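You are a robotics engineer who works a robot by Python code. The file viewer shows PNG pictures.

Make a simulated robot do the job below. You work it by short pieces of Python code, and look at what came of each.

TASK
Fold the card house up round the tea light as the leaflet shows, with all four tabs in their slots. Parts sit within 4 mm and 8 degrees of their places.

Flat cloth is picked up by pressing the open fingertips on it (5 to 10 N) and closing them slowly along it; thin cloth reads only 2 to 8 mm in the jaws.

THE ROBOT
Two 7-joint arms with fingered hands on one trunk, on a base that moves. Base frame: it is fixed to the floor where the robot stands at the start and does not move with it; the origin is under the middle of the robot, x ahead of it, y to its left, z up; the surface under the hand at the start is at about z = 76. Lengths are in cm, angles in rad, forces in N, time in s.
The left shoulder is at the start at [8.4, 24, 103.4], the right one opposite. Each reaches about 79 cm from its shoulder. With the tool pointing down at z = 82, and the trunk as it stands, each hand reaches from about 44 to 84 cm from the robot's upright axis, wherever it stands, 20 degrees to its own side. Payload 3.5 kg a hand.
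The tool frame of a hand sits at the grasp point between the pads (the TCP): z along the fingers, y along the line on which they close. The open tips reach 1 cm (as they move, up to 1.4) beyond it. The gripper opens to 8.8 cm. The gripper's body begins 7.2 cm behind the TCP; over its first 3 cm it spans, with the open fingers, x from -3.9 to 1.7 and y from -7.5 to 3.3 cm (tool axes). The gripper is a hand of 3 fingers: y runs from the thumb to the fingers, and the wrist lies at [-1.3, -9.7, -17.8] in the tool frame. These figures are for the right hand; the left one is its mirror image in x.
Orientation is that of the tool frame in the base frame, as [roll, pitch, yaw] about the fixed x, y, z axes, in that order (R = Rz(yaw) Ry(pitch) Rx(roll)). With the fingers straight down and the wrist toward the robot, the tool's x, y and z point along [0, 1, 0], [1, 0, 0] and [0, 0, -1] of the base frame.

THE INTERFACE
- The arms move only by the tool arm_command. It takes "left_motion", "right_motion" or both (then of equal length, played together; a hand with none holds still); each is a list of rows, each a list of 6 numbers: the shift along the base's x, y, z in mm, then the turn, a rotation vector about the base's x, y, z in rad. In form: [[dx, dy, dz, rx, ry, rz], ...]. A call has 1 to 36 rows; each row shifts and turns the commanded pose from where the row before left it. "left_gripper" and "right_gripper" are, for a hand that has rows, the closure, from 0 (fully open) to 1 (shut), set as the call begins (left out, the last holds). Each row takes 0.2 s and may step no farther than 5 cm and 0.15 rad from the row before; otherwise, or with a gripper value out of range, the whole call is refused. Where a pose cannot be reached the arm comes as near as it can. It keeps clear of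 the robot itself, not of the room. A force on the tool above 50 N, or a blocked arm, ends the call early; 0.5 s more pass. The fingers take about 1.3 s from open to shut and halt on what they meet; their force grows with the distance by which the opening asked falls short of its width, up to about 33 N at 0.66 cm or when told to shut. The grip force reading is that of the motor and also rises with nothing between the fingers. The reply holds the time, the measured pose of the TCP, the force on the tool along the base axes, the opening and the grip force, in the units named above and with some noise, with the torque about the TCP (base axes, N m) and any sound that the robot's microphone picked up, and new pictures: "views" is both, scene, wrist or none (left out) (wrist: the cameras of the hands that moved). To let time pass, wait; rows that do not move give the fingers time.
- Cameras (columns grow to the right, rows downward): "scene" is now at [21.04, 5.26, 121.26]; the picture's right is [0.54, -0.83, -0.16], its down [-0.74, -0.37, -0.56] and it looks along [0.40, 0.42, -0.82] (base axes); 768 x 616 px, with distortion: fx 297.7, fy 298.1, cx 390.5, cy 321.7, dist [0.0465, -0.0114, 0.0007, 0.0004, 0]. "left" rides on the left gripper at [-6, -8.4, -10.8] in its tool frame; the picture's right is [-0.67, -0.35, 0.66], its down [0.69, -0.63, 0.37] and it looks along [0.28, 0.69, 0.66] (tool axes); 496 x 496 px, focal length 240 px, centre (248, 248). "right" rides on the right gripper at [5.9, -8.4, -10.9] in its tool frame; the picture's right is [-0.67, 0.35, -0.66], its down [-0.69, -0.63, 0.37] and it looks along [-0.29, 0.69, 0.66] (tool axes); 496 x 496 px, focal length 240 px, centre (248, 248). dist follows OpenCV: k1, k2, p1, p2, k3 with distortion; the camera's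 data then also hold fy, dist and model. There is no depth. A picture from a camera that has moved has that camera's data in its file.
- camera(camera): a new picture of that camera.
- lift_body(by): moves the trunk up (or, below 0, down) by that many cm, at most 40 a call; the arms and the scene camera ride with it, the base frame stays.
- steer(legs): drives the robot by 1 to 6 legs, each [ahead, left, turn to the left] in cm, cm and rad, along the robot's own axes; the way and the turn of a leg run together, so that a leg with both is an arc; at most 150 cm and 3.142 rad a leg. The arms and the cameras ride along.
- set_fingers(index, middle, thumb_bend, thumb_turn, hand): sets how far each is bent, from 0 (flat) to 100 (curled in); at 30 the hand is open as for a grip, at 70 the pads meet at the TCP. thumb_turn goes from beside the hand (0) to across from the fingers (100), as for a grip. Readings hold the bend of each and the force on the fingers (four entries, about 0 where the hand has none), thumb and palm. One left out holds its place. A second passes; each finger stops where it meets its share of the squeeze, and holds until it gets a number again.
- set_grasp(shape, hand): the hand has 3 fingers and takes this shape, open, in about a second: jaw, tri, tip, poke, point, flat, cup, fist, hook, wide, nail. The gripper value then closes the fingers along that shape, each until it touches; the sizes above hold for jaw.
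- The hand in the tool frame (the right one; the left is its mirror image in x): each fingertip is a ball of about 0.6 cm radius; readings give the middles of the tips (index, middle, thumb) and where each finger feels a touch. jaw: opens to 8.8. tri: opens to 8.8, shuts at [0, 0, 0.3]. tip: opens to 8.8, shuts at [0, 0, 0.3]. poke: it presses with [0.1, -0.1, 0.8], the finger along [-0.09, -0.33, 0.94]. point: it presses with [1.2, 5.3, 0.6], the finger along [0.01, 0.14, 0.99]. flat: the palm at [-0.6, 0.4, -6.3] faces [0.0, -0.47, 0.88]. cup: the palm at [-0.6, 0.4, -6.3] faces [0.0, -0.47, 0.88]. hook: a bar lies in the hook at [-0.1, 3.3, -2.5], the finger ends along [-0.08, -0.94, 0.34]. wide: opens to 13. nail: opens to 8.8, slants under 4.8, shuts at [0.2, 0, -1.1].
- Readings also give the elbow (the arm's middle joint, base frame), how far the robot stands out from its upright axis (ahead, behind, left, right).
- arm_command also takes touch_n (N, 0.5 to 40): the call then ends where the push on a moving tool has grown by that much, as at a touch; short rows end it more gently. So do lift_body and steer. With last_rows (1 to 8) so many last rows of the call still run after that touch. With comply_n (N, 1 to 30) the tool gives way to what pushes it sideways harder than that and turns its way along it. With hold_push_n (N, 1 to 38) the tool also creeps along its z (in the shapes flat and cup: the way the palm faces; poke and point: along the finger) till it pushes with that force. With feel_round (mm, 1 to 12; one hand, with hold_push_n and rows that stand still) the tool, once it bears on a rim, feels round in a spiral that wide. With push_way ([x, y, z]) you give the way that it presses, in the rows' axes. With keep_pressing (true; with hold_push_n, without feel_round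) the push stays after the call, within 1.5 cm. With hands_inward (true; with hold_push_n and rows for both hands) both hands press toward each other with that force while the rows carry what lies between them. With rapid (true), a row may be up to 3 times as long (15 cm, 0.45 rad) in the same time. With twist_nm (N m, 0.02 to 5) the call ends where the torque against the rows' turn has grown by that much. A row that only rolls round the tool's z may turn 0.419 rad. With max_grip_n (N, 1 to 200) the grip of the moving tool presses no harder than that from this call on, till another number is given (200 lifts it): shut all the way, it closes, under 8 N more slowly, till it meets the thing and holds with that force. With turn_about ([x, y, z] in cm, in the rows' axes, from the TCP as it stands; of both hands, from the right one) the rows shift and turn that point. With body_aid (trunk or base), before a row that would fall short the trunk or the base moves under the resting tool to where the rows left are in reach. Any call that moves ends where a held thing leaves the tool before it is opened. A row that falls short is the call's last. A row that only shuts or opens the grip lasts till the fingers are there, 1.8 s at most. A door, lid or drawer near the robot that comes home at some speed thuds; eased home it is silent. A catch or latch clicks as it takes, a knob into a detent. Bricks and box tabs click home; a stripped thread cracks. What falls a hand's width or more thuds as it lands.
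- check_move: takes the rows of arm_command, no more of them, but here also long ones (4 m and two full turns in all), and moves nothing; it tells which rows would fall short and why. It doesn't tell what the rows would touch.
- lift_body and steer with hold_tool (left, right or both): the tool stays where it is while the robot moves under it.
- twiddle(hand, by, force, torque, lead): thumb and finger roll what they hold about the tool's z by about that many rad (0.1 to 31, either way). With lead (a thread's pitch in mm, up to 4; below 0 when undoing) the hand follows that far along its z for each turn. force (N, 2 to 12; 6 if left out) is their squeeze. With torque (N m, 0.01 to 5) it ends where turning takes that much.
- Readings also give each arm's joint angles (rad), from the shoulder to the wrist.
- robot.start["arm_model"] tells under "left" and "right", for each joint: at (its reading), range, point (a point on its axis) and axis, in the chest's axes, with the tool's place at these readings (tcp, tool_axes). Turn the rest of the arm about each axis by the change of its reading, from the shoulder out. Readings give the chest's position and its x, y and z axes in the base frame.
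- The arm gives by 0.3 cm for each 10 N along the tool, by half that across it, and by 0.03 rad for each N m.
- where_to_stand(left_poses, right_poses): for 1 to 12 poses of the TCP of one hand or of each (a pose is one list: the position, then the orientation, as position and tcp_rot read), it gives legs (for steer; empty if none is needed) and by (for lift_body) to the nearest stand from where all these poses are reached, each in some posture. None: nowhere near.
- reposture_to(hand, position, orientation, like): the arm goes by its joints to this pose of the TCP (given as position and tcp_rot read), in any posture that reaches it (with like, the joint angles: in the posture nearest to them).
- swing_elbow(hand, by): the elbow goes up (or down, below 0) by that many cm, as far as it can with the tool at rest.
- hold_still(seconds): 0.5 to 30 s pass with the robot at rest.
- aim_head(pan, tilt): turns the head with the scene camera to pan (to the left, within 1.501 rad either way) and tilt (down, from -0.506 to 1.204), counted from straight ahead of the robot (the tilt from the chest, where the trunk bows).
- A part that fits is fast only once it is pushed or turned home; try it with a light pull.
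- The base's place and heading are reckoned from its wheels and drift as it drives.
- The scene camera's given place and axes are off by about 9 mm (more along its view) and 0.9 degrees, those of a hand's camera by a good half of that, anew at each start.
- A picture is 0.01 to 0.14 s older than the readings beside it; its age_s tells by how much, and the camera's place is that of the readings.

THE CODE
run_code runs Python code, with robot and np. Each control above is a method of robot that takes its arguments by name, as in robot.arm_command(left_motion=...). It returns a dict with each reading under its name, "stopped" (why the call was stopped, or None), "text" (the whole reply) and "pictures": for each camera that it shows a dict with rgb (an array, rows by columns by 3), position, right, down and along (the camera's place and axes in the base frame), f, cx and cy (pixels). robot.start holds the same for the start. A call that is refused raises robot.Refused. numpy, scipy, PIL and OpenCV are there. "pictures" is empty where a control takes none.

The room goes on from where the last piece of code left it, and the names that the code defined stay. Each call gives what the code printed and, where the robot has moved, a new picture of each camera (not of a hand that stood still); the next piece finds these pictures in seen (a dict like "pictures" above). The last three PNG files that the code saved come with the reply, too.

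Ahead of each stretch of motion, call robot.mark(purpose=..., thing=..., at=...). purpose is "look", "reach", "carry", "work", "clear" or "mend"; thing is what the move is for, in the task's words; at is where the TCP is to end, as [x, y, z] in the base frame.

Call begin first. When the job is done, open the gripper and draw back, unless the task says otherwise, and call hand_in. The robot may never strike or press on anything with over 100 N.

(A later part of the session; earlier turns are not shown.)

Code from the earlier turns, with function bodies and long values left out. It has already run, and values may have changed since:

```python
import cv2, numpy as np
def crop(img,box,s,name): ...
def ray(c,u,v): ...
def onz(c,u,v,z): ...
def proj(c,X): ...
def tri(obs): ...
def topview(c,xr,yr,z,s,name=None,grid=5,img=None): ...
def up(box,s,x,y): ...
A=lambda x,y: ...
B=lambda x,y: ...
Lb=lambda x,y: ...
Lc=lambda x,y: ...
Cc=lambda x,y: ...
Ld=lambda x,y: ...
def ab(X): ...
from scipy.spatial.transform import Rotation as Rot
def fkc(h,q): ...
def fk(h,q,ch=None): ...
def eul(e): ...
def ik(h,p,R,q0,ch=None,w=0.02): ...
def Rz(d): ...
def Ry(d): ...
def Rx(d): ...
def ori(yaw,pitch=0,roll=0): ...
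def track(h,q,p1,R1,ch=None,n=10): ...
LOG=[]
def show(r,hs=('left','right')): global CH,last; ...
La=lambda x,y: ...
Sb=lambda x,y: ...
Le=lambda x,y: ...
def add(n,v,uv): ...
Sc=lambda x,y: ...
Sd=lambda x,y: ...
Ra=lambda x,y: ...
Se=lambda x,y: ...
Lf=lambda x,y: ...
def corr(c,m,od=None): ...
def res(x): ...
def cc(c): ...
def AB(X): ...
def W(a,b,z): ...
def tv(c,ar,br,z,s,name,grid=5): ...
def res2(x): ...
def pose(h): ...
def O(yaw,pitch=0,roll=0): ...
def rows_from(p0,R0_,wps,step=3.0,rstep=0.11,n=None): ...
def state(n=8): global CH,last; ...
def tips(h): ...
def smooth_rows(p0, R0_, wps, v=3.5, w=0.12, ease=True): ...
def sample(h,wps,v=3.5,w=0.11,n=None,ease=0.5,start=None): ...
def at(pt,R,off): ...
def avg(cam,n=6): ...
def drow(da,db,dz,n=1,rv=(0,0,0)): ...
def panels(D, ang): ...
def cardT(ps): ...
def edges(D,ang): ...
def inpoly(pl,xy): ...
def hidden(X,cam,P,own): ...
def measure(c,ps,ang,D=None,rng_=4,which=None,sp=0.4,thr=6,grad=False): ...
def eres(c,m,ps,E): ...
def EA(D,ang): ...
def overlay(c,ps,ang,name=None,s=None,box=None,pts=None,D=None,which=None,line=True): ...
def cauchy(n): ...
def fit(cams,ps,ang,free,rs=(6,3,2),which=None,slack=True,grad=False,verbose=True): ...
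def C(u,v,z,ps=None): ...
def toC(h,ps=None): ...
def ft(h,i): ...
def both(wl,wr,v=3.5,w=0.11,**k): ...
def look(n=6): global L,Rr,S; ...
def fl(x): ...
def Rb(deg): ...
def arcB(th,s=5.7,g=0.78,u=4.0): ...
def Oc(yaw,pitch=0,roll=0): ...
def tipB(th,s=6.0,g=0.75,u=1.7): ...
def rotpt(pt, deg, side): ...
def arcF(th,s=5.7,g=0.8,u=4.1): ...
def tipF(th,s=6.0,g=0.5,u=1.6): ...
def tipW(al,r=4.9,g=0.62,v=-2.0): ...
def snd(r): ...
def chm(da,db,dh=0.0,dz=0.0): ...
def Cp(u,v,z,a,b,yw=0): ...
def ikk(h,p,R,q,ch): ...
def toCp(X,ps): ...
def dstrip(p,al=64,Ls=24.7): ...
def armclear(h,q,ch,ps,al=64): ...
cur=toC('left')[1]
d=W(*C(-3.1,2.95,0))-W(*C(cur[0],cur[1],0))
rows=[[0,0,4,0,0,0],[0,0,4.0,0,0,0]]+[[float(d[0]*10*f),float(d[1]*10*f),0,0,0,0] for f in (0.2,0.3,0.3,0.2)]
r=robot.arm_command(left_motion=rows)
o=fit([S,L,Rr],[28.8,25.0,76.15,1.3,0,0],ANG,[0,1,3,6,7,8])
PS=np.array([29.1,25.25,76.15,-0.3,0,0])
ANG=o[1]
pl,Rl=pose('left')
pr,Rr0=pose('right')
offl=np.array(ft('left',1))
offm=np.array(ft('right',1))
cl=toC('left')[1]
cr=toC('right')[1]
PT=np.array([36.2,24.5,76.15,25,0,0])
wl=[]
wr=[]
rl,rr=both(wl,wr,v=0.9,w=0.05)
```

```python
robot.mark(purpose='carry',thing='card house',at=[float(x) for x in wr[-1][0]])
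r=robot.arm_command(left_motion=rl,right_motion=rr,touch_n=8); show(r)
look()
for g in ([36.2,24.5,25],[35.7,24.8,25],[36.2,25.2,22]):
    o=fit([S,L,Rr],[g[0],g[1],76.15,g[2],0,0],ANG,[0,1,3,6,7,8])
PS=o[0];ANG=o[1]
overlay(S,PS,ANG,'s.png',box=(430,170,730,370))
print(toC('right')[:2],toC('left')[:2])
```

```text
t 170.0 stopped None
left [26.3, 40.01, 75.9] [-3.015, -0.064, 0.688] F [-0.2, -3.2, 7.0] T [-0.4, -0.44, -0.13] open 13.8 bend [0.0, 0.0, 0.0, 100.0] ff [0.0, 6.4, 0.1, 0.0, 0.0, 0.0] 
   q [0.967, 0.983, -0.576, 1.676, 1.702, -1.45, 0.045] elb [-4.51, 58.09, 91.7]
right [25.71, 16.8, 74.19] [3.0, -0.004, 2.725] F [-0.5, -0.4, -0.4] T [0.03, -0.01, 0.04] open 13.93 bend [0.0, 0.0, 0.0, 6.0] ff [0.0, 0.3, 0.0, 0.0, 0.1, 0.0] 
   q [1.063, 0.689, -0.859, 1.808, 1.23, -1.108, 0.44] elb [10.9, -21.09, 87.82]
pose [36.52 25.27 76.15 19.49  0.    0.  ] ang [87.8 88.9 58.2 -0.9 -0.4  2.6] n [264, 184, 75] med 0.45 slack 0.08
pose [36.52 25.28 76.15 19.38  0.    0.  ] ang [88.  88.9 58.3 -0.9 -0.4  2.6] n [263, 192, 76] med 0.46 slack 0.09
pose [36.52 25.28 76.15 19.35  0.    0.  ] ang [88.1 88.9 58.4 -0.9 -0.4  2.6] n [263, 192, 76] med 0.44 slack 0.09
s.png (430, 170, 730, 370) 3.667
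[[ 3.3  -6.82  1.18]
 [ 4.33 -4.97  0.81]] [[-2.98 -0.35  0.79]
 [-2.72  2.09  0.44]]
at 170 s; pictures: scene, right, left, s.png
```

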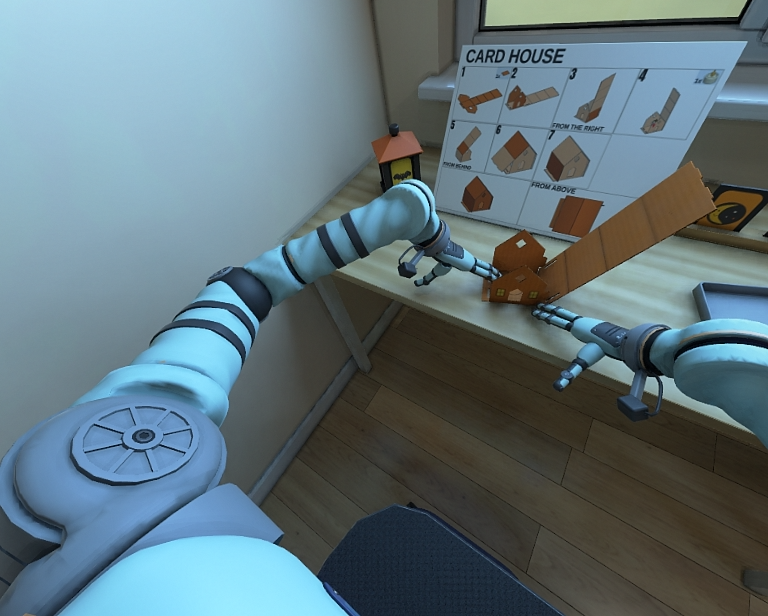

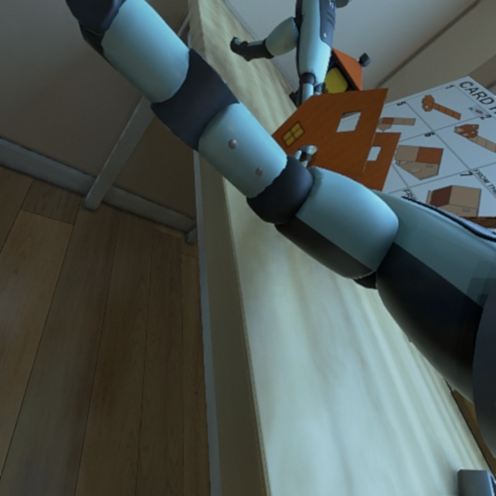

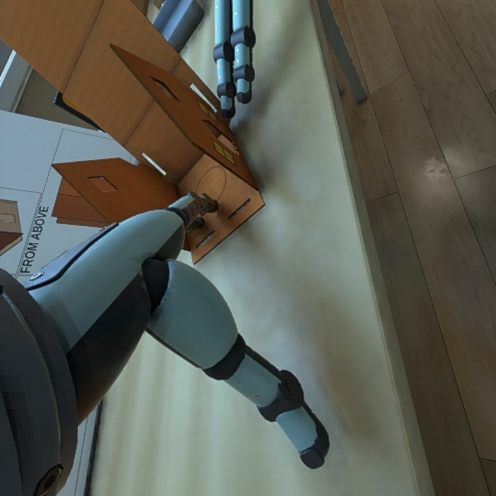

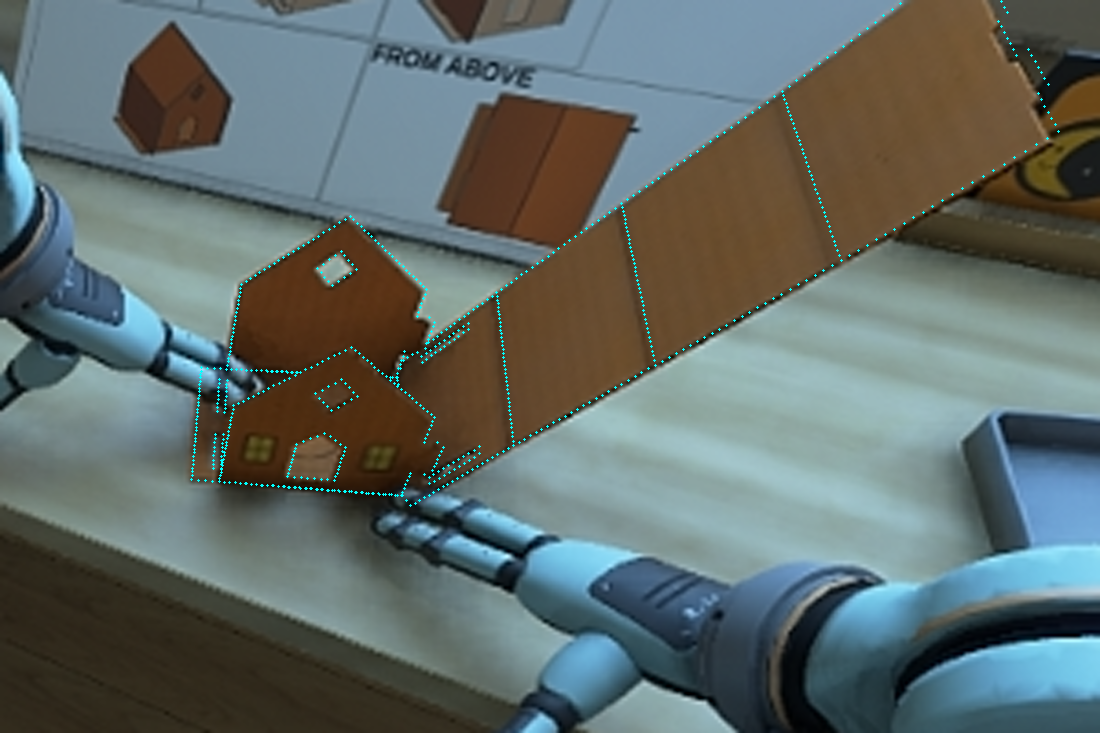

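```python
qL=np.array(last['left_joint angles']); qR=np.array(last['right_joint angles'])
psi=PS[3]
RLpin=pose('left')[1]
pLpin=at(C(-4.95,1.2,0.45),RLpin,offl)[0]
jawF=np.array([-0.2,4.95,0.25])
for (da,db,dh) in [(24,0,0),(20,0,0.3),(21,-2,0.2),(22,0,0.15)]:
    ch=chm(da,db,dh)
    q,e=ik('left',pLpin,RLpin,qL,ch)[:2]
    print((da,db,dh),'L',np.round(q,2),round(float(e),3),'elbow',np.round(AB(fk('left',q,ch)[2][3]),0))
    for yw,pt in [(75,-6),(60,-6),(-20,-6)]:
        q,e=ik('right',W(69.3,-4,76.9),O(yw,pt),qR,ch)[:2]
        print('    pick',yw,np.round(q,2),round(float(e),3))
for (da,db,dh) in [(2,0,0),(4,0,0),(4,3,0),(6,0,0),(6,3,0),(8,0,0),(8,3,0),(10,0,0)]:
    ch=chm(da,db,dh); s=''
    for yw in (65,75):
        q,e=ik('right',W(*C(0,0,1.0)),O(yw+psi,-6),qR,ch)[:2]
        s+=f' | yaw{yw} e{e:.1f} q4 {q[3]:.2f} clr {armclear("right",q,ch,PS,60)[:2]}'
    for (u,z,yw) in [(9.3,7.4,70),(5.1,14,80),(-3.95,7.4,85)]:
        p,R=at(C(u,0,z),O(yw+psi,20),jawF)
        q,e=ik('right',p,R,qR,ch)[:2]
        s+=f' | sw e{e:.1f} q4 {q[3]:.2f}'
    print((da,db,dh),s)
```

```text
(24, 0, 0) L [ 0.06  1.1   0.    2.49  1.66 -1.53  0.22] 2.15 elbow [ 8. 65. 89.]
    pick 75 [ 1.65  0.46 -1.19  0.2   2.46 -1.52 -0.92] 0.189
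    pick 60 [ 1.42  0.55 -0.57  0.67  1.74 -1.5  -0.42] 0.0
    pick -20 [ 1.36  0.6  -0.79  1.11  1.14 -1.65  1.51] 0.0
(20, 0, 0.3) L [ 0.85  0.98 -0.7   2.27  1.58 -1.52  0.33] 0.0 elbow [ 8. 65. 89.]
    pick 75 [ 1.23  0.88 -0.39  0.67  1.94 -1.7  -0.65] 0.0
    pick 60 [ 1.13  0.96 -0.45  0.9   1.87 -1.5  -0.36] 0.0
    pick -20 [ 1.13  1.04 -0.72  1.3   1.26 -1.6   1.57] 0.0
(21, -2, 0.2) L [ 0.63  1.19 -0.53  2.37  1.59 -1.4   0.27] 0.0 elbow [ 7. 65. 92.]
    pick 75 [ 1.36  0.71 -0.44  0.58  1.86 -1.67 -0.66] 0.0
    pick 60 [ 1.26  0.8  -0.53  0.84  1.8  -1.49 -0.34] 0.0
    pick -20 [ 1.24  0.84 -0.75  1.22  1.2  -1.66  1.58] 0.0
(22, 0, 0.15) L [ 0.56  1.21 -0.5   2.46  1.52 -1.4   0.37] 0.0 elbow [ 9. 67. 92.]
    pick 75 [ 1.39  0.67 -0.45  0.55  1.86 -1.68 -0.69] 0.0
    pick 60 [ 1.28  0.77 -0.53  0.82  1.8  -1.51 -0.36] 0.0
    pick -20 [ 1.25  0.82 -0.75  1.22  1.2  -1.66  1.55] 0.0
(2, 0, 0)  | yaw65 e0.0 q4 0.76 clr [1.6 2.7] | yaw75 e0.0 q4 0.57 clr [1.6 2.5] | sw e0.0 q4 1.04 | sw e0.0 q4 0.87 | sw e0.0 q4 0.65
(4, 0, 0)  | yaw65 e0.0 q4 0.94 clr [1.  2.7] | yaw75 e0.0 q4 0.81 clr [0.8 2.5] | sw e0.0 q4 1.19 | sw e0.0 q4 1.04 | sw e0.0 q4 0.87
(4, 3, 0)  | yaw65 e0.0 q4 1.06 clr [0.9 2.7] | yaw75 e0.0 q4 0.95 clr [0.6 2.5] | sw e0.0 q4 1.21 | sw e0.0 q4 1.08 | sw e0.0 q4 0.96
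(6, 0, 0)  | yaw65 e0.0 q4 1.08 clr [0.5 2.7] | yaw75 e0.0 q4 0.98 clr [0.  2.5] | sw e0.0 q4 1.32 | sw e0.0 q4 1.19 | sw e0.0 q4 1.03
(6, 3, 0)  | yaw65 e0.0 q4 1.19 clr [0.4 2.7] | yaw75 e0.0 q4 1.09 clr [-0.1  2.5] | sw e0.0 q4 1.33 | sw e0.0 q4 1.22 | sw e0.0 q4 1.11
(8, 0, 0)  | yaw65 e0.0 q4 1.20 clr [-0.   2.7] | yaw75 e0.0 q4 1.11 clr [-0.6  2.5] | sw e0.0 q4 1.43 | sw e0.0 q4 1.32 | sw e0.0 q4 1.17
(8, 3, 0)  | yaw65 e0.0 q4 1.30 clr [-0.1  2.7] | yaw75 e0.0 q4 1.22 clr [-0.6  2.5] | sw e0.0 q4 1.45 | sw e0.0 q4 1.35 | sw e0.0 q4 1.25
(10, 0, 0)  | yaw65 e0.0 q4 1.32 clr [-0.6  2.7] | yaw75 e0.0 q4 1.23 clr [-1.2  2.5] | sw e0.0 q4 1.54 | sw e0.0 q4 1.43 | sw e0.0 q4 1.30
at 170 s; pictures: none, as the robot has not moved
```

```python
pl,Rl=pose('left'); pr,Rr0=pose('right')
cl=toC('left')[1]
d=W(*C(-4.95,1.0,0))-W(*C(cl[0],cl[1],0))
rl=[[0,0,4.5,0,0,0],[0,0,4.5,0,0,0]]+[[float(d[0]*10*f),float(d[1]*10*f),0,0,0,0] for f in (0.15,0.25,0.25,0.22,0.13)]
offm=np.array(ft('right',1))
wr=[at(C(4.8,-7.0,1.3),Rr0,offm),at(C(7,-9.5,4.0),O(52,6),offm),at(C(11,-12,9.0),O(40,2),offm)]
rr=sample('right',wr,n=7)
print(np.round(rr,2))
robot.mark(purpose='reach',thing='tea light',at=[float(x) for x in wr[-1][0]])
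r=robot.arm_command(left_motion=rl,right_motion=rr); show(r)
print(toC('left')[:2])
look()
o=fit([S,L,Rr],PS,ANG,[0,1,3,6,7,8])
o=fit([S,L,Rr],PS,ANG,[0,1,2,3,4,5,6,7,8])
```

```text
[[ -9.99  -8.63   3.09   0.     0.     0.  ]
 [-10.8  -12.11   9.59  -0.01   0.    -0.03]
 [ -9.9  -14.07  15.45  -0.02   0.01  -0.05]
 [ -8.01 -13.48  18.08  -0.02   0.01  -0.06]
 [ -5.94 -11.89  18.47  -0.02   0.01  -0.07]
 [ -5.02 -10.05  15.61  -0.02   0.01  -0.06]
 [ -3.48  -6.97  10.83  -0.01   0.01  -0.04]]
t 172.5 stopped None
left [24.28, 41.62, 76.72] [-3.001, -0.065, 0.692] F [1.0, 0.4, -0.3] T [0.02, 0.02, 0.01] open 13.72 bend [0.0, 0.0, 0.0, 100.0] ff [0.0, 0.1, 0.0, 0.0, 0.0, 0.1] 
   q [0.923, 1.061, -0.552, 1.752, 1.742, -1.457, 0.063] elb [-6.26, 59.78, 92.16]
right [20.41, 9.12, 83.2] [3.107, -0.003, 2.423] F [0.4, -0.1, 0.3] T [-0.02, 0.0, 0.0] open 13.93 bend [0.0, 0.0, 0.0, 6.0] ff [0.1, 0.0, 0.1, 0.0, 0.0, 0.0] 
   q [1.148, 0.97, -0.796, 2.272, 1.379, -1.555, 1.171] elb [11.25, -27.26, 94.11]
[[-5.36 -1.23  1.46]
 [-4.96  0.83  0.9 ]]
pose [36.   25.5  76.15 20.07  0.    0.  ] ang [87.9 89.  56.  -0.9 -0.4  2.6] n [271, 203, 97] med 0.51 slack 0.14
pose [35.83 25.69 76.25 20.16  0.35 -2.46] ang [88.4 88.4 58.3 -0.9 -0.4  2.6] n [272, 203, 102] med 0.39 slack 0.09
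at 172 s; pictures: scene, right, left
```

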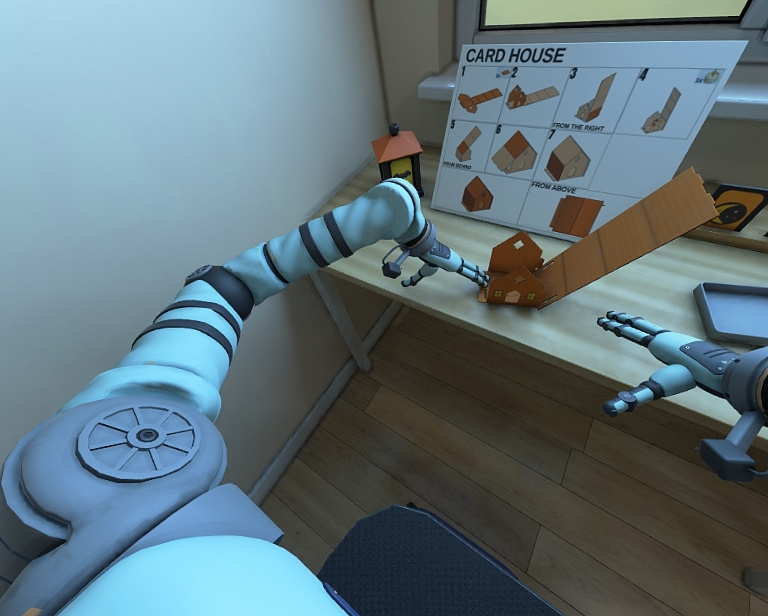

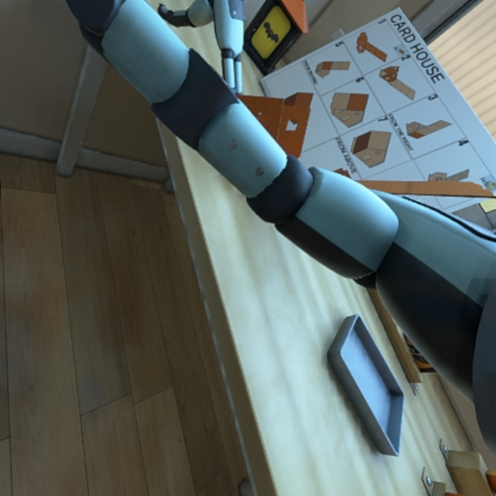

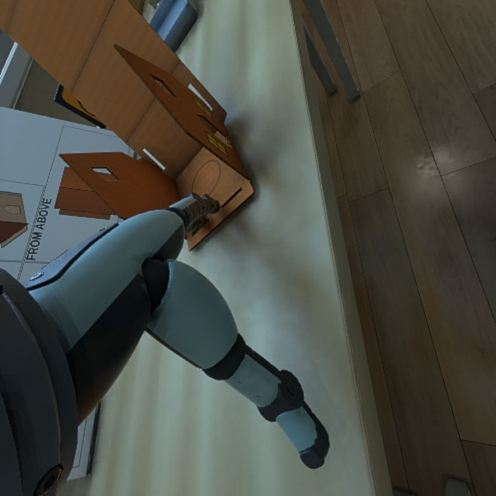

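```python
PS=np.array([35.85,25.65,76.15,20.15,0,0]); ANG=o[1]
cl=toC('left')[1]; print(cl)
d=(W(*C(-4.9,1.1,0))-W(*C(cl[0],cl[1],0)))*10
robot.mark(purpose='work',thing='card floor',at=[float(x) for x in pose('left')[0]+np.array([d[0]/10,d[1]/10,-0.7])])
r=robot.arm_command(left_motion=[[float(d[0]),float(d[1]),-1.5,0,0,0],[0,0,-3,0,0,0]]+[[0]*6]*3,hold_push_n=6,push_way=[0,0,-1],keep_pressing=True); show(r,('left',))
print(toC('left')[:2])
wr=[(W(31,-3,89),O(20,-3)),(W(38,-4.5,92.3),O(0,-6)),(W(44,-4.3,93),O(-10,-6))]
rr=sample('right',wr,v=3.5,w=0.11)
print(len(rr)); print(robot.check_move(right_motion=rr)['text'])
```

```text
[-4.37  1.39  0.9 ]
t 174.0 stopped None
left [23.9, 41.9, 76.06] [-3.02, -0.067, 0.695] F [1.6, 0.1, 6.3] T [-0.49, -0.46, 0.09] open 13.72 bend [0.0, 0.0, 0.0, 100.0] ff [0.1, 7.1, 0.1, 0.0, 0.0, 0.0] 
   q [0.883, 1.066, -0.534, 1.765, 1.724, -1.419, 0.037] elb [-6.99, 60.08, 92.18]
[[-5.25 -0.85  0.96]
 [-4.81  1.21  0.42]]
12
every row is in reach
right fingertips at the last pose, as now bent (base frame): [[52.5, 3.0, 94.2], [53.2, 1.1, 93.7], [41.4, 11.4, 101.0]]
at 174 s; pictures: scene, left
```

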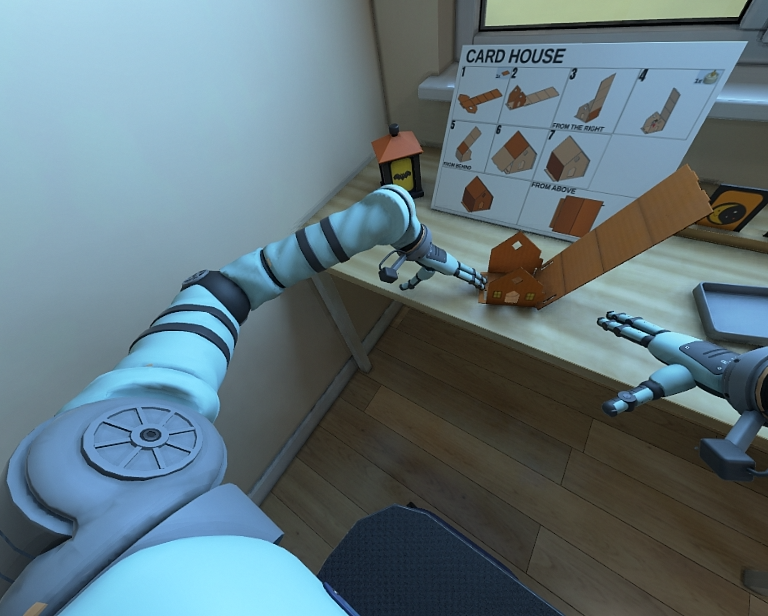

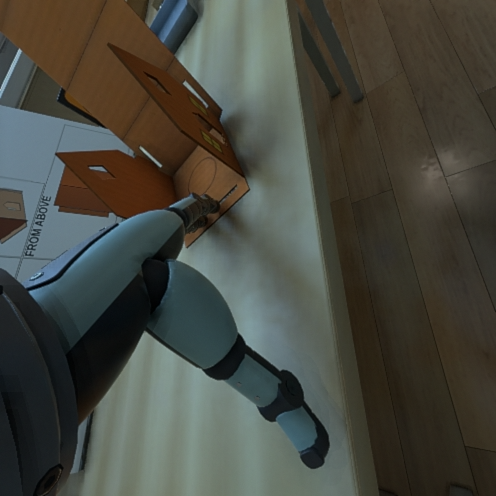

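```python
robot.mark(purpose='reach',thing='tea light',at=[float(x) for x in wr[-1][0]])
r=robot.arm_command(right_motion=rr,right_gripper=0.25); show(r,('right',)); print(r['right_fingertips'], r['right_shape'])
```

```text
t 176.9 stopped None
right [44.13, 2.44, 93.08] [-3.038, 0.004, 1.537] F [-0.4, 0.0, -1.0] T [0.05, -0.02, 0.04] open 0.0 bend [0.0, 0.0, 32.0, 0.0] ff [0.0, 0.0, 0.1, 0.1, 0.0, 0.1] 
   q [1.648, 0.819, -0.887, 1.267, 1.585, -1.857, 1.475] elb [16.75, -18.95, 104.25]
[[1.05, 8.1, -2.01], [-0.91, 8.86, -1.54], [3.4, 4.81, -4.01]] flat
at 177 s; pictures: scene, right, left
```

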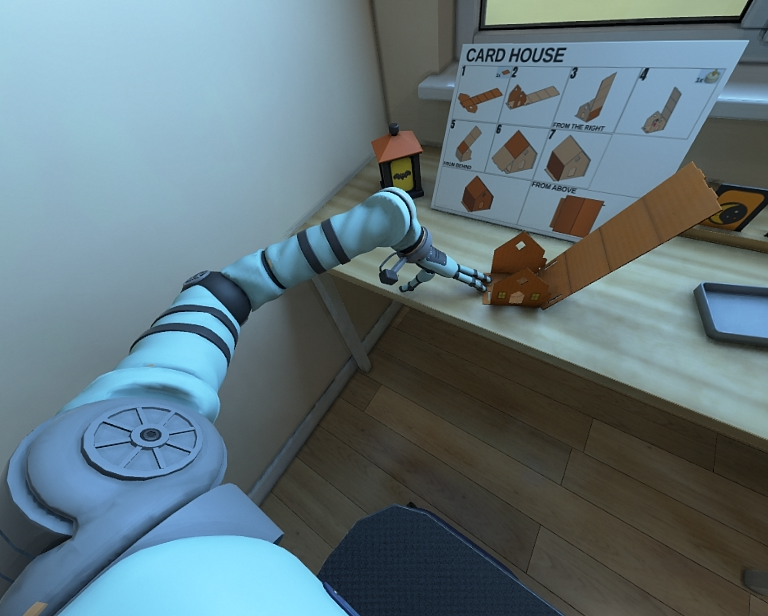

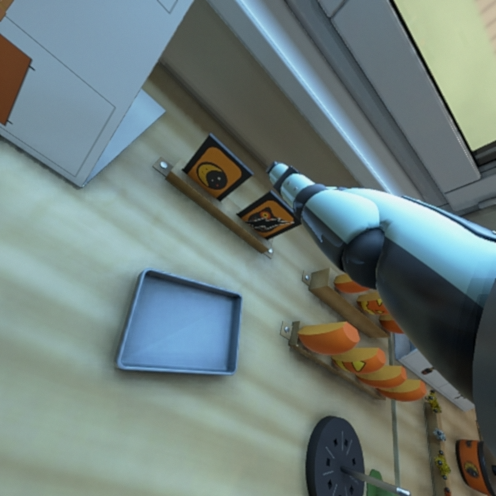

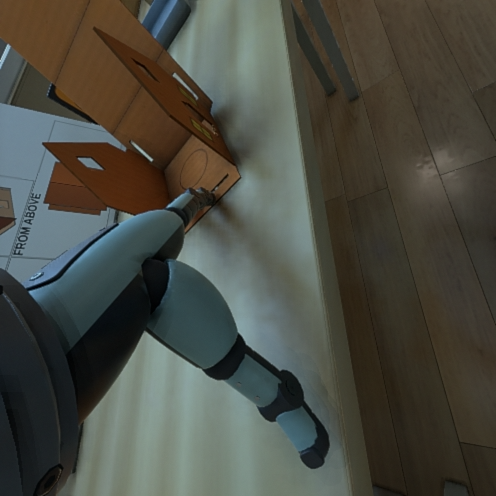

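```python
show(r,('left',))
look()
o=fit([S,L],PS,ANG,[0,1,3,6,7,8])
o2=fit([S,L],o[0],o[1],[0,1,2,3,4,5,6,7,8])
print(toC('left',o[0])[:2], toC('left')[:2])
overlay(L,o[0],o[1],'l.png',box=(120,100,280,260))
crop(S['rgb'],(440,230,560,320),9,'s.png')
```

```text
t 176.9 stopped None
left [23.81, 41.84, 75.47] [-3.008, -0.063, 0.691] F [0.2, 1.1, 0.7] T [-0.02, -0.01, -0.02] open 14.1 bend [0.0, 0.0, 0.0, 100.0] ff [0.2, 0.0, 0.1, 0.0, 0.0, 0.1] 
   q [0.881, 1.063, -0.541, 1.761, 1.721, -1.422, 0.037] elb [-7.09, 60.01, 92.13]
pose [36.06 24.83 76.15 21.47  0.    0.  ] ang [88.  88.8 56.8 -0.9 -0.4  2.6] n [269, 191] med 0.42 slack 0.1
pose [36.   24.94 76.11 21.52  0.24 -1.18] ang [88.3 88.4 58.  -0.9 -0.4  2.6] n [270, 189] med 0.4 slack 0.11
[[-5.62 -0.95  0.61]
 [-4.81  1.31  0.72]] [[-4.76 -1.16  0.61]
 [-3.99  1.12  0.72]]
l.png (120, 100, 280, 260) 6.25
at 177 s; pictures: l.png, s.png
```

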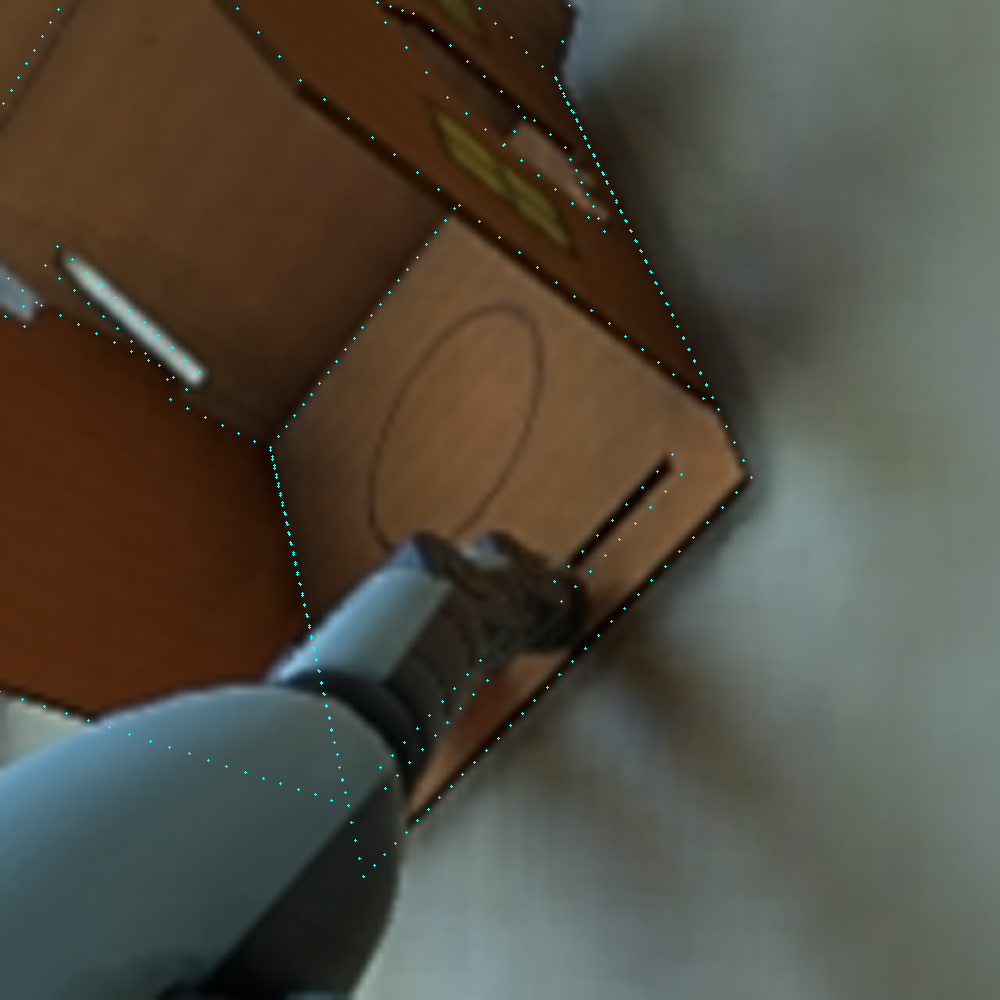

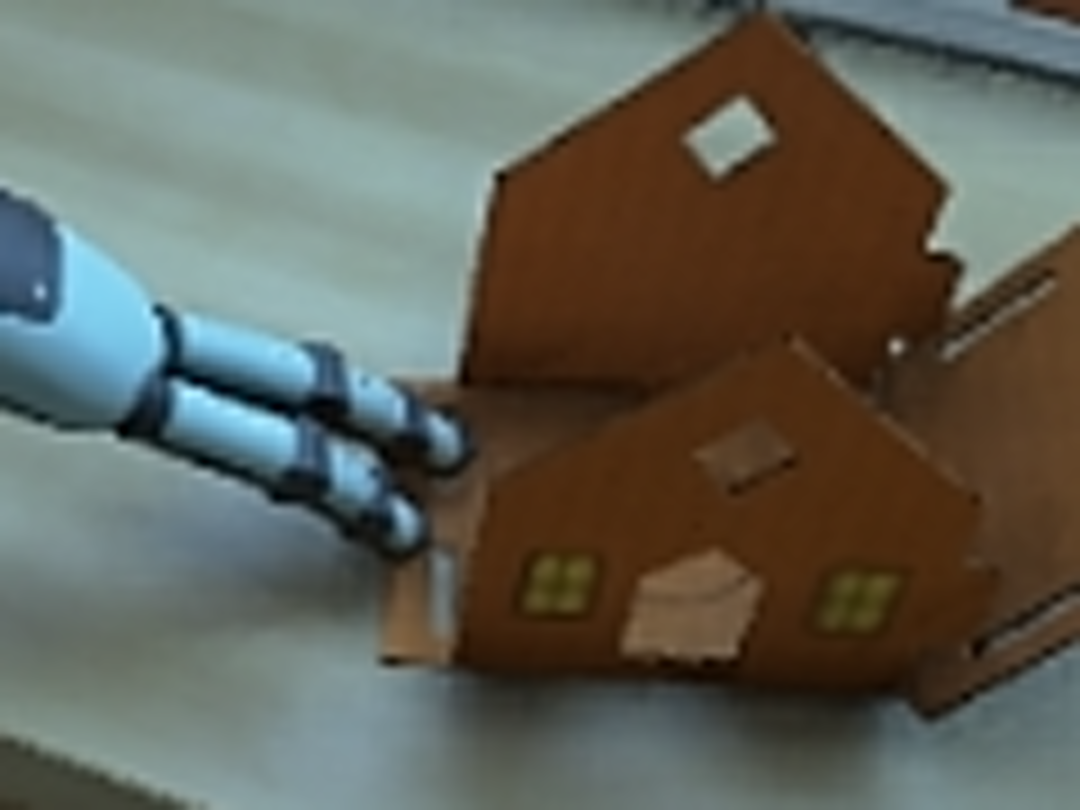

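```python
for rr_ in LOG[-4:]:
    print(rr_['t'], rr_['left_position'], rr_['left_fingertips'], rr_.get('left_touch'), rr_.get('left_still pressing with'), rr_['left_finger forces'], rr_['left_shape'], rr_['left_grasp_force'],rr_['chest position'])
print(LOG[-1]['text'])
```

```text
172.5 [24.28, 41.62, 76.72] [[-0.97, 8.09, -2.11], [0.92, 8.99, -1.55], [0.12, -7.1, -1.31]] None None [0.0, 0.1, 0.0, 0.0, 0.0, 0.1] fingers 0.0 [-21.96, 10.79, 103.92]
174.0 [23.9, 41.9, 76.06] [[-0.97, 8.09, -2.11], [0.92, 8.99, -1.55], [0.12, -7.1, -1.31]] [None, [0.9, 8.95, -1.19], None] 6 [0.1, 7.1, 0.1, 0.0, 0.0, 0.0] fingers 3.5 [-21.96, 10.77, 103.91]
176.9 [23.81, 41.84, 75.47] [[-1.22, 8.46, -2.52], [0.88, 9.64, -2.65], [0.12, -7.1, -1.31]] None 6 [0.2, 0.0, 0.1, 0.0, 0.0, 0.1] fingers 0.0 [-21.87, 10.8, 103.89]
176.9 [23.81, 41.84, 75.47] [[-1.22, 8.46, -2.52], [0.88, 9.64, -2.65], [0.12, -7.1, -1.31]] None 6 [0.2, 0.0, 0.1, 0.0, 0.0, 0.1] fingers 0.0 [-21.87, 10.8, 103.89]
t: 176.9
left_position: [23.81, 41.84, 75.47]
left_tcp_rot: [-3.008, -0.063, 0.691]
left_wrist_force: [0.2, 1.1, 0.7]
left_still pressing with: 6
left_torque: [-0.02, -0.01, -0.02]
left_opening: 14.1
left_grasp_force: 0.0
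left_shape: fingers
left_bend: [0.0, 0.0, 0.0, 100.0]
left_finger forces: [0.2, 0.0, 0.1, 0.0, 0.0, 0.1]
left_fingertips: [[-1.22, 8.46, -2.52], [0.88, 9.64, -2.65], [0.12, -7.1, -1.31]]
left_joint angles: [0.881, 1.063, -0.541, 1.761, 1.721, -1.422, 0.037]
left_elbow: [-7.09, 60.01, 92.13]
right_position: [44.13, 2.44, 93.08]
right_tcp_rot: [-3.038, 0.004, 1.537]
right_wrist_force: [-0.4, 0.0, -1.0]
right_torque: [0.05, -0.02, 0.04]
right_opening: 0.0
right_grasp_force: 0.1
right_shape: flat
right_bend: [0.0, 0.0, 32.0, 0.0]
right_finger forces: [0.0, 0.0, 0.1, 0.1, 0.0, 0.1]
right_fingertips: [[1.05, 8.1, -2.01], [-0.91, 8.86, -1.54], [3.4, 4.81, -4.01]]
right_joint angles: [1.648, 0.819, -0.887, 1.267, 1.585, -1.857, 1.475]
right_elbow: [16.75, -18.95, 104.25]
right joints allow a turn about the tool's z of: [1.047, -1.396]
trunk travel left (down, up): [-12.6, 32.8]
robot x, y, heading: [-28.02, 10.01, 0.141]
stands out: [79.7, 25.6, 54.1, 42.1]
chest position: [-21.87, 10.8, 103.89]
chest axes: [[0.9489, 0.1376, -0.284], [-0.1437, 0.9896, -0.0009], [0.2809, 0.0416, 0.9588]]
head pan, tilt: [0.593, 0.731]
at 177 s; pictures: none, as the robot has not moved
```

```python
r=robot.set_grasp(shape='tri',hand='right'); show(r)
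print(r['left_fingertips'], r.get('left_touch'), r['right_fingertips'], r['right_shape'])
print(toC('left',o[0])[:2])
```

```text
t 177.9 stopped None
left [23.97, 41.51, 75.85] [-3.031, -0.065, 0.691] F [2.5, -2.1, 11.6] T [-0.74, -0.64, -0.04] open 13.4 bend [4.0, 0.0, 0.0, 100.0] ff [2.0, 9.4, 0.0, 0.0, 0.0, 0.0] 
   q [0.876, 1.059, -0.531, 1.763, 1.719, -1.403, 0.021] elb [-6.99, 59.91, 91.76]
right [44.16, 2.28, 93.21] [-3.04, 0.001, 1.54] F [0.1, 0.7, -0.2] T [-0.01, 0.02, 0.01] open 8.29 bend [29.0, 29.0, 33.0, 88.0] ff [0.1, 0.0, 0.0, 0.0, 0.0, 0.0] 
   q [1.646, 0.817, -0.887, 1.265, 1.58, -1.852, 1.47] elb [16.79, -18.65, 104.15]
[[-0.87, 7.76, -1.69], [0.91, 8.95, -1.66], [0.12, -7.1, -1.31]] [[-0.89, 7.87, -1.29], [0.88, 9.04, -1.29], None] [[0.75, 5.02, 0.18], [-0.72, 5.1, 0.26], [0.8, -4.33, 0.32]] tri
[[-6.13 -0.74  0.46]
 [-5.27  1.22  0.42]]
at 178 s; pictures: scene, right, left
```

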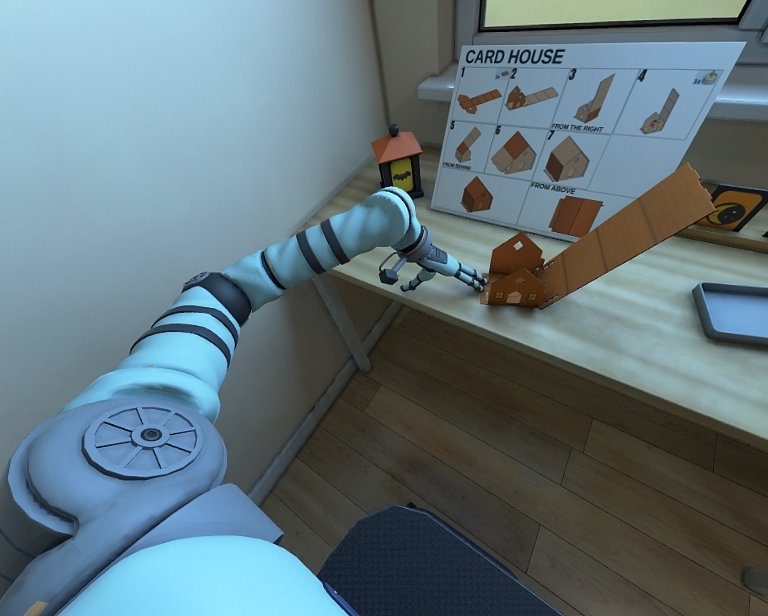

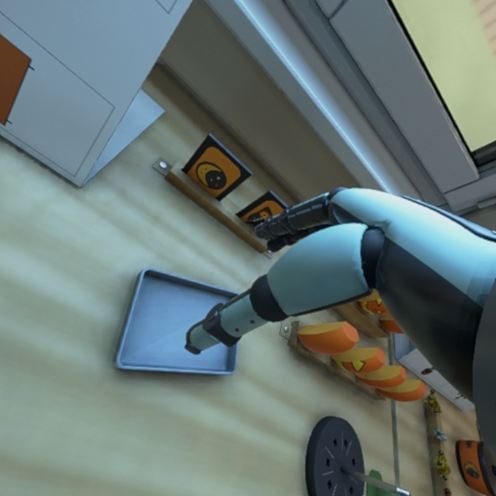

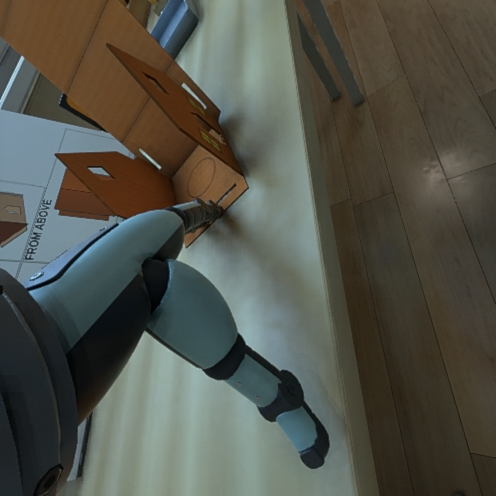

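```python
look()
o=fit([S,L],PS,ANG,[0,1,3,6,7,8])
print(toC('left',o[0])[:2])
overlay(L,o[0],o[1],'l.png',box=(120,100,280,260))
crop(S['rgb'],(440,230,560,320),9,'s.png')
for rr_ in LOG[20:]:
    print(rr_['t'], rr_['left_fingertips'][:2], rr_.get('left_still pressing with'), rr_['left_finger forces'][:2], rr_['left_shape'],rr_['left_bend'], rr_['left_opening'])
```

```text
pose [35.84 25.23 76.15 21.01  0.    0.  ] ang [88.2 88.7 57.8 -0.9 -0.4  2.6] n [275, 198] med 0.42 slack 0.07
[[-5.68 -0.72  0.46]
 [-4.83  1.25  0.42]]
l.png (120, 100, 280, 260) 6.25
52.0 [[-0.54, 7.1, -1.27], [0.87, 7.21, -1.25]] None [0.1, 8.7] wide [12.0, 14.0, 0.0, 100.0] 12.99
54.0 [[-0.54, 7.1, -1.27], [0.75, 7.26, -1.29]] 11 [0.0, 9.8] wide [12.0, 13.0, 0.0, 100.0] 12.98
56.9 [[-0.54, 7.1, -1.27], [1.0, 7.05, -1.16]] 11 [0.0, 11.2] wide [12.0, 16.0, 0.0, 100.0] 12.97
58.4 [[-0.54, 7.1, -1.27], [0.91, 7.13, -1.2]] 11 [0.1, 10.3] wide [12.0, 15.0, 0.0, 100.0] 12.98
62.7 [[-0.99, 8.13, -2.03], [0.85, 8.72, -1.39]] None [0.0, 0.0] fingers [0.0, 1.0, 0.0, 100.0] 13.73
64.9 [[-0.98, 8.14, -2.24], [0.81, 9.58, -2.42]] 11 [2.6, 0.0] fingers [0.0, 0.0, 0.0, 100.0] 13.78
67.4 [[-1.0, 8.12, -2.06], [0.88, 8.87, -1.69]] 11 [0.1, 11.0] fingers [0.0, 0.0, 0.0, 100.0] 13.77
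68.5 [[-1.0, 8.12, -2.06], [0.88, 8.87, -1.69]] 11 [0.0, 15.2] fingers [0.0, 0.0, 0.0, 100.0] 13.77
70.0 [[-1.0, 8.12, -2.06], [0.89, 9.06, -1.9]] 11 [0.4, 8.1] fingers [0.0, 0.0, 0.0, 100.0] 13.79
73.4 [[-0.95, 8.07, -1.98], [0.88, 9.37, -2.37]] 11 [9.5, 0.2] fingers [0.0, 0.0, 0.0, 100.0] 13.7
75.1 [[-1.09, 8.57, -2.62], [0.92, 9.04, -1.77]] 11 [0.0, 10.7] fingers [0.0, 0.0, 0.0, 100.0] 14.18
76.7 [[-1.07, 8.1, -2.12], [0.87, 8.98, -1.81]] 11 [0.1, 10.2] fingers [0.0, 0.0, 0.0, 100.0] 13.76
79.0 [[-1.02, 8.03, -1.94], [0.87, 8.98, -1.81]] 11 [2.2, 10.4] fingers [1.0, 0.0, 0.0, 100.0] 13.63
82.5 [[-1.02, 8.04, -1.96], [0.91, 8.99, -1.68]] 11 [0.0, 11.8] fingers [0.0, 0.0, 0.0, 100.0] 13.75
86.4 [[-0.97, 8.1, -2.01], [0.93, 8.87, -1.63]] 11 [0.0, 11.3] fingers [0.0, 0.0, 0.0, 100.0] 13.72
88.7 [[-1.02, 8.09, -2.12], [0.87, 9.0, -1.71]] 11 [0.0, 10.2] fingers [0.0, 0.0, 0.0, 100.0] 13.71
93.1 [[-1.02, 8.09, -2.12], [0.95, 8.91, -1.55]] 11 [0.1, 11.8] fingers [0.0, 0.0, 0.0, 100.0] 13.75
98.2 [[-0.96, 8.0, -1.99], [0.91, 9.0, -1.71]] 11 [0.0, 11.9] fingers [0.0, 0.0, 0.0, 100.0] 13.76
103.2 [[-0.89, 8.18, -2.16], [0.93, 9.44, -2.1]] 11 [8.7, 2.5] fingers [0.0, 0.0, 0.0, 100.0] 13.81
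105.3 [[-1.02, 8.09, -2.05], [0.91, 9.03, -1.8]] 11 [0.0, 10.7] fingers [0.0, 0.0, 0.0, 100.0] 13.76
106.8 [[-0.9, 8.17, -2.12], [0.94, 9.03, -1.72]] 11 [0.0, 11.1] fingers [0.0, 0.0, 0.0, 100.0] 13.76
109.5 [[-0.99, 8.07, -2.09], [0.91, 8.86, -1.62]] 11 [0.1, 11.5] fingers [0.0, 0.0, 0.0, 100.0] 13.72
112.9 [[-0.99, 8.07, -2.09], [0.88, 8.9, -1.71]] 11 [0.1, 11.5] fingers [0.0, 0.0, 0.0, 100.0] 13.72
115.7 [[-0.99, 8.07, -2.09], [0.9, 9.1, -1.93]] 15 [2.6, 11.9] fingers [0.0, 0.0, 0.0, 100.0] 13.81
118.0 [[-0.88, 8.09, -1.96], [0.88, 9.08, -1.73]] 15 [0.8, 14.9] fingers [0.0, 0.0, 0.0, 100.0] 13.77
119.9 [[-1.03, 8.13, -2.11], [0.94, 8.93, -1.7]] 15 [0.0, 15.8] fingers [0.0, 0.0, 0.0, 100.0] 13.76
122.0 [[-0.98, 8.02, -2.02], [0.94, 8.99, -1.79]] 15 [1.2, 13.9] fingers [0.0, 0.0, 0.0, 100.0] 13.69
125.0 [[-0.94, 8.04, -2.03], [0.95, 9.12, -1.9]] 15 [0.5, 12.5] fingers [0.0, 0.0, 0.0, 100.0] 13.72
126.2 [[-1.18, 8.43, -2.36], [0.93, 9.36, -2.28]] 15 [0.9, 13.2] fingers [0.0, 0.0, 0.0, 100.0] 13.99
128.2 [[-0.92, 8.01, -1.97], [0.77, 9.1, -1.75]] 15 [4.6, 13.2] fingers [0.0, 0.0, 0.0, 100.0] 13.65
148.2 [[-0.94, 8.1, -2.13], [0.84, 9.08, -1.77]] 15 [0.6, 14.4] fingers [0.0, 0.0, 0.0, 100.0] 13.79
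149.8 [[-1.05, 8.17, -2.2], [0.84, 9.08, -1.77]] 15 [0.1, 15.1] fingers [0.0, 0.0, 0.0, 100.0] 13.83
151.1 [[-0.92, 8.05, -2.1], [0.84, 9.08, -1.77]] 15 [0.1, 15.0] fingers [0.0, 0.0, 0.0, 100.0] 13.76
152.8 [[-0.92, 8.05, -2.1], [0.84, 9.08, -1.77]] 15 [0.1, 15.4] fingers [0.0, 0.0, 0.0, 100.0] 13.76
154.3 [[-0.92, 8.05, -2.1], [0.93, 9.02, -1.78]] 15 [0.1, 15.9] fingers [0.0, 0.0, 0.0, 100.0] 13.76
156.8 [[-0.92, 8.05, -2.1], [0.94, 8.94, -1.69]] 15 [0.0, 16.8] fingers [0.0, 0.0, 0.0, 100.0] 13.75
157.8 [[-0.92, 8.05, -2.1], [0.88, 9.12, -1.74]] 15 [0.1, 14.7] fingers [0.0, 0.0, 0.0, 100.0] 13.75
163.0 [[-0.92, 8.05, -2.1], [0.88, 9.12, -1.74]] 15 [0.1, 14.5] fingers [0.0, 0.0, 0.0, 100.0] 13.72
164.7 [[-0.92, 8.05, -2.1], [1.32, 9.08, -1.9]] None [0.1, 4.4] fingers [0.0, 0.0, 0.0, 100.0] 13.72
170.0 [[-1.08, 8.09, -2.15], [1.23, 8.89, -1.75]] None [0.0, 6.4] fingers [0.0, 0.0, 0.0, 100.0] 13.8
172.5 [[-0.97, 8.09, -2.11], [0.92, 8.99, -1.55]] None [0.0, 0.1] fingers [0.0, 0.0, 0.0, 100.0] 13.72
174.0 [[-0.97, 8.09, -2.11], [0.92, 8.99, -1.55]] 6 [0.1, 7.1] fingers [0.0, 0.0, 0.0, 100.0] 13.72
176.9 [[-1.22, 8.46, -2.52], [0.88, 9.64, -2.65]] 6 [0.2, 0.0] fingers [0.0, 0.0, 0.0, 100.0] 14.1
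176.9 [[-1.22, 8.46, -2.52], [0.88, 9.64, -2.65]] 6 [0.2, 0.0] fingers [0.0, 0.0, 0.0, 100.0] 14.1
177.9 [[-0.87, 7.76, -1.69], [0.91, 8.95, -1.66]] 6 [2.0, 9.4] fingers [4.0, 0.0, 0.0, 100.0] 13.4
at 178 s; pictures: l.png, s.png
```

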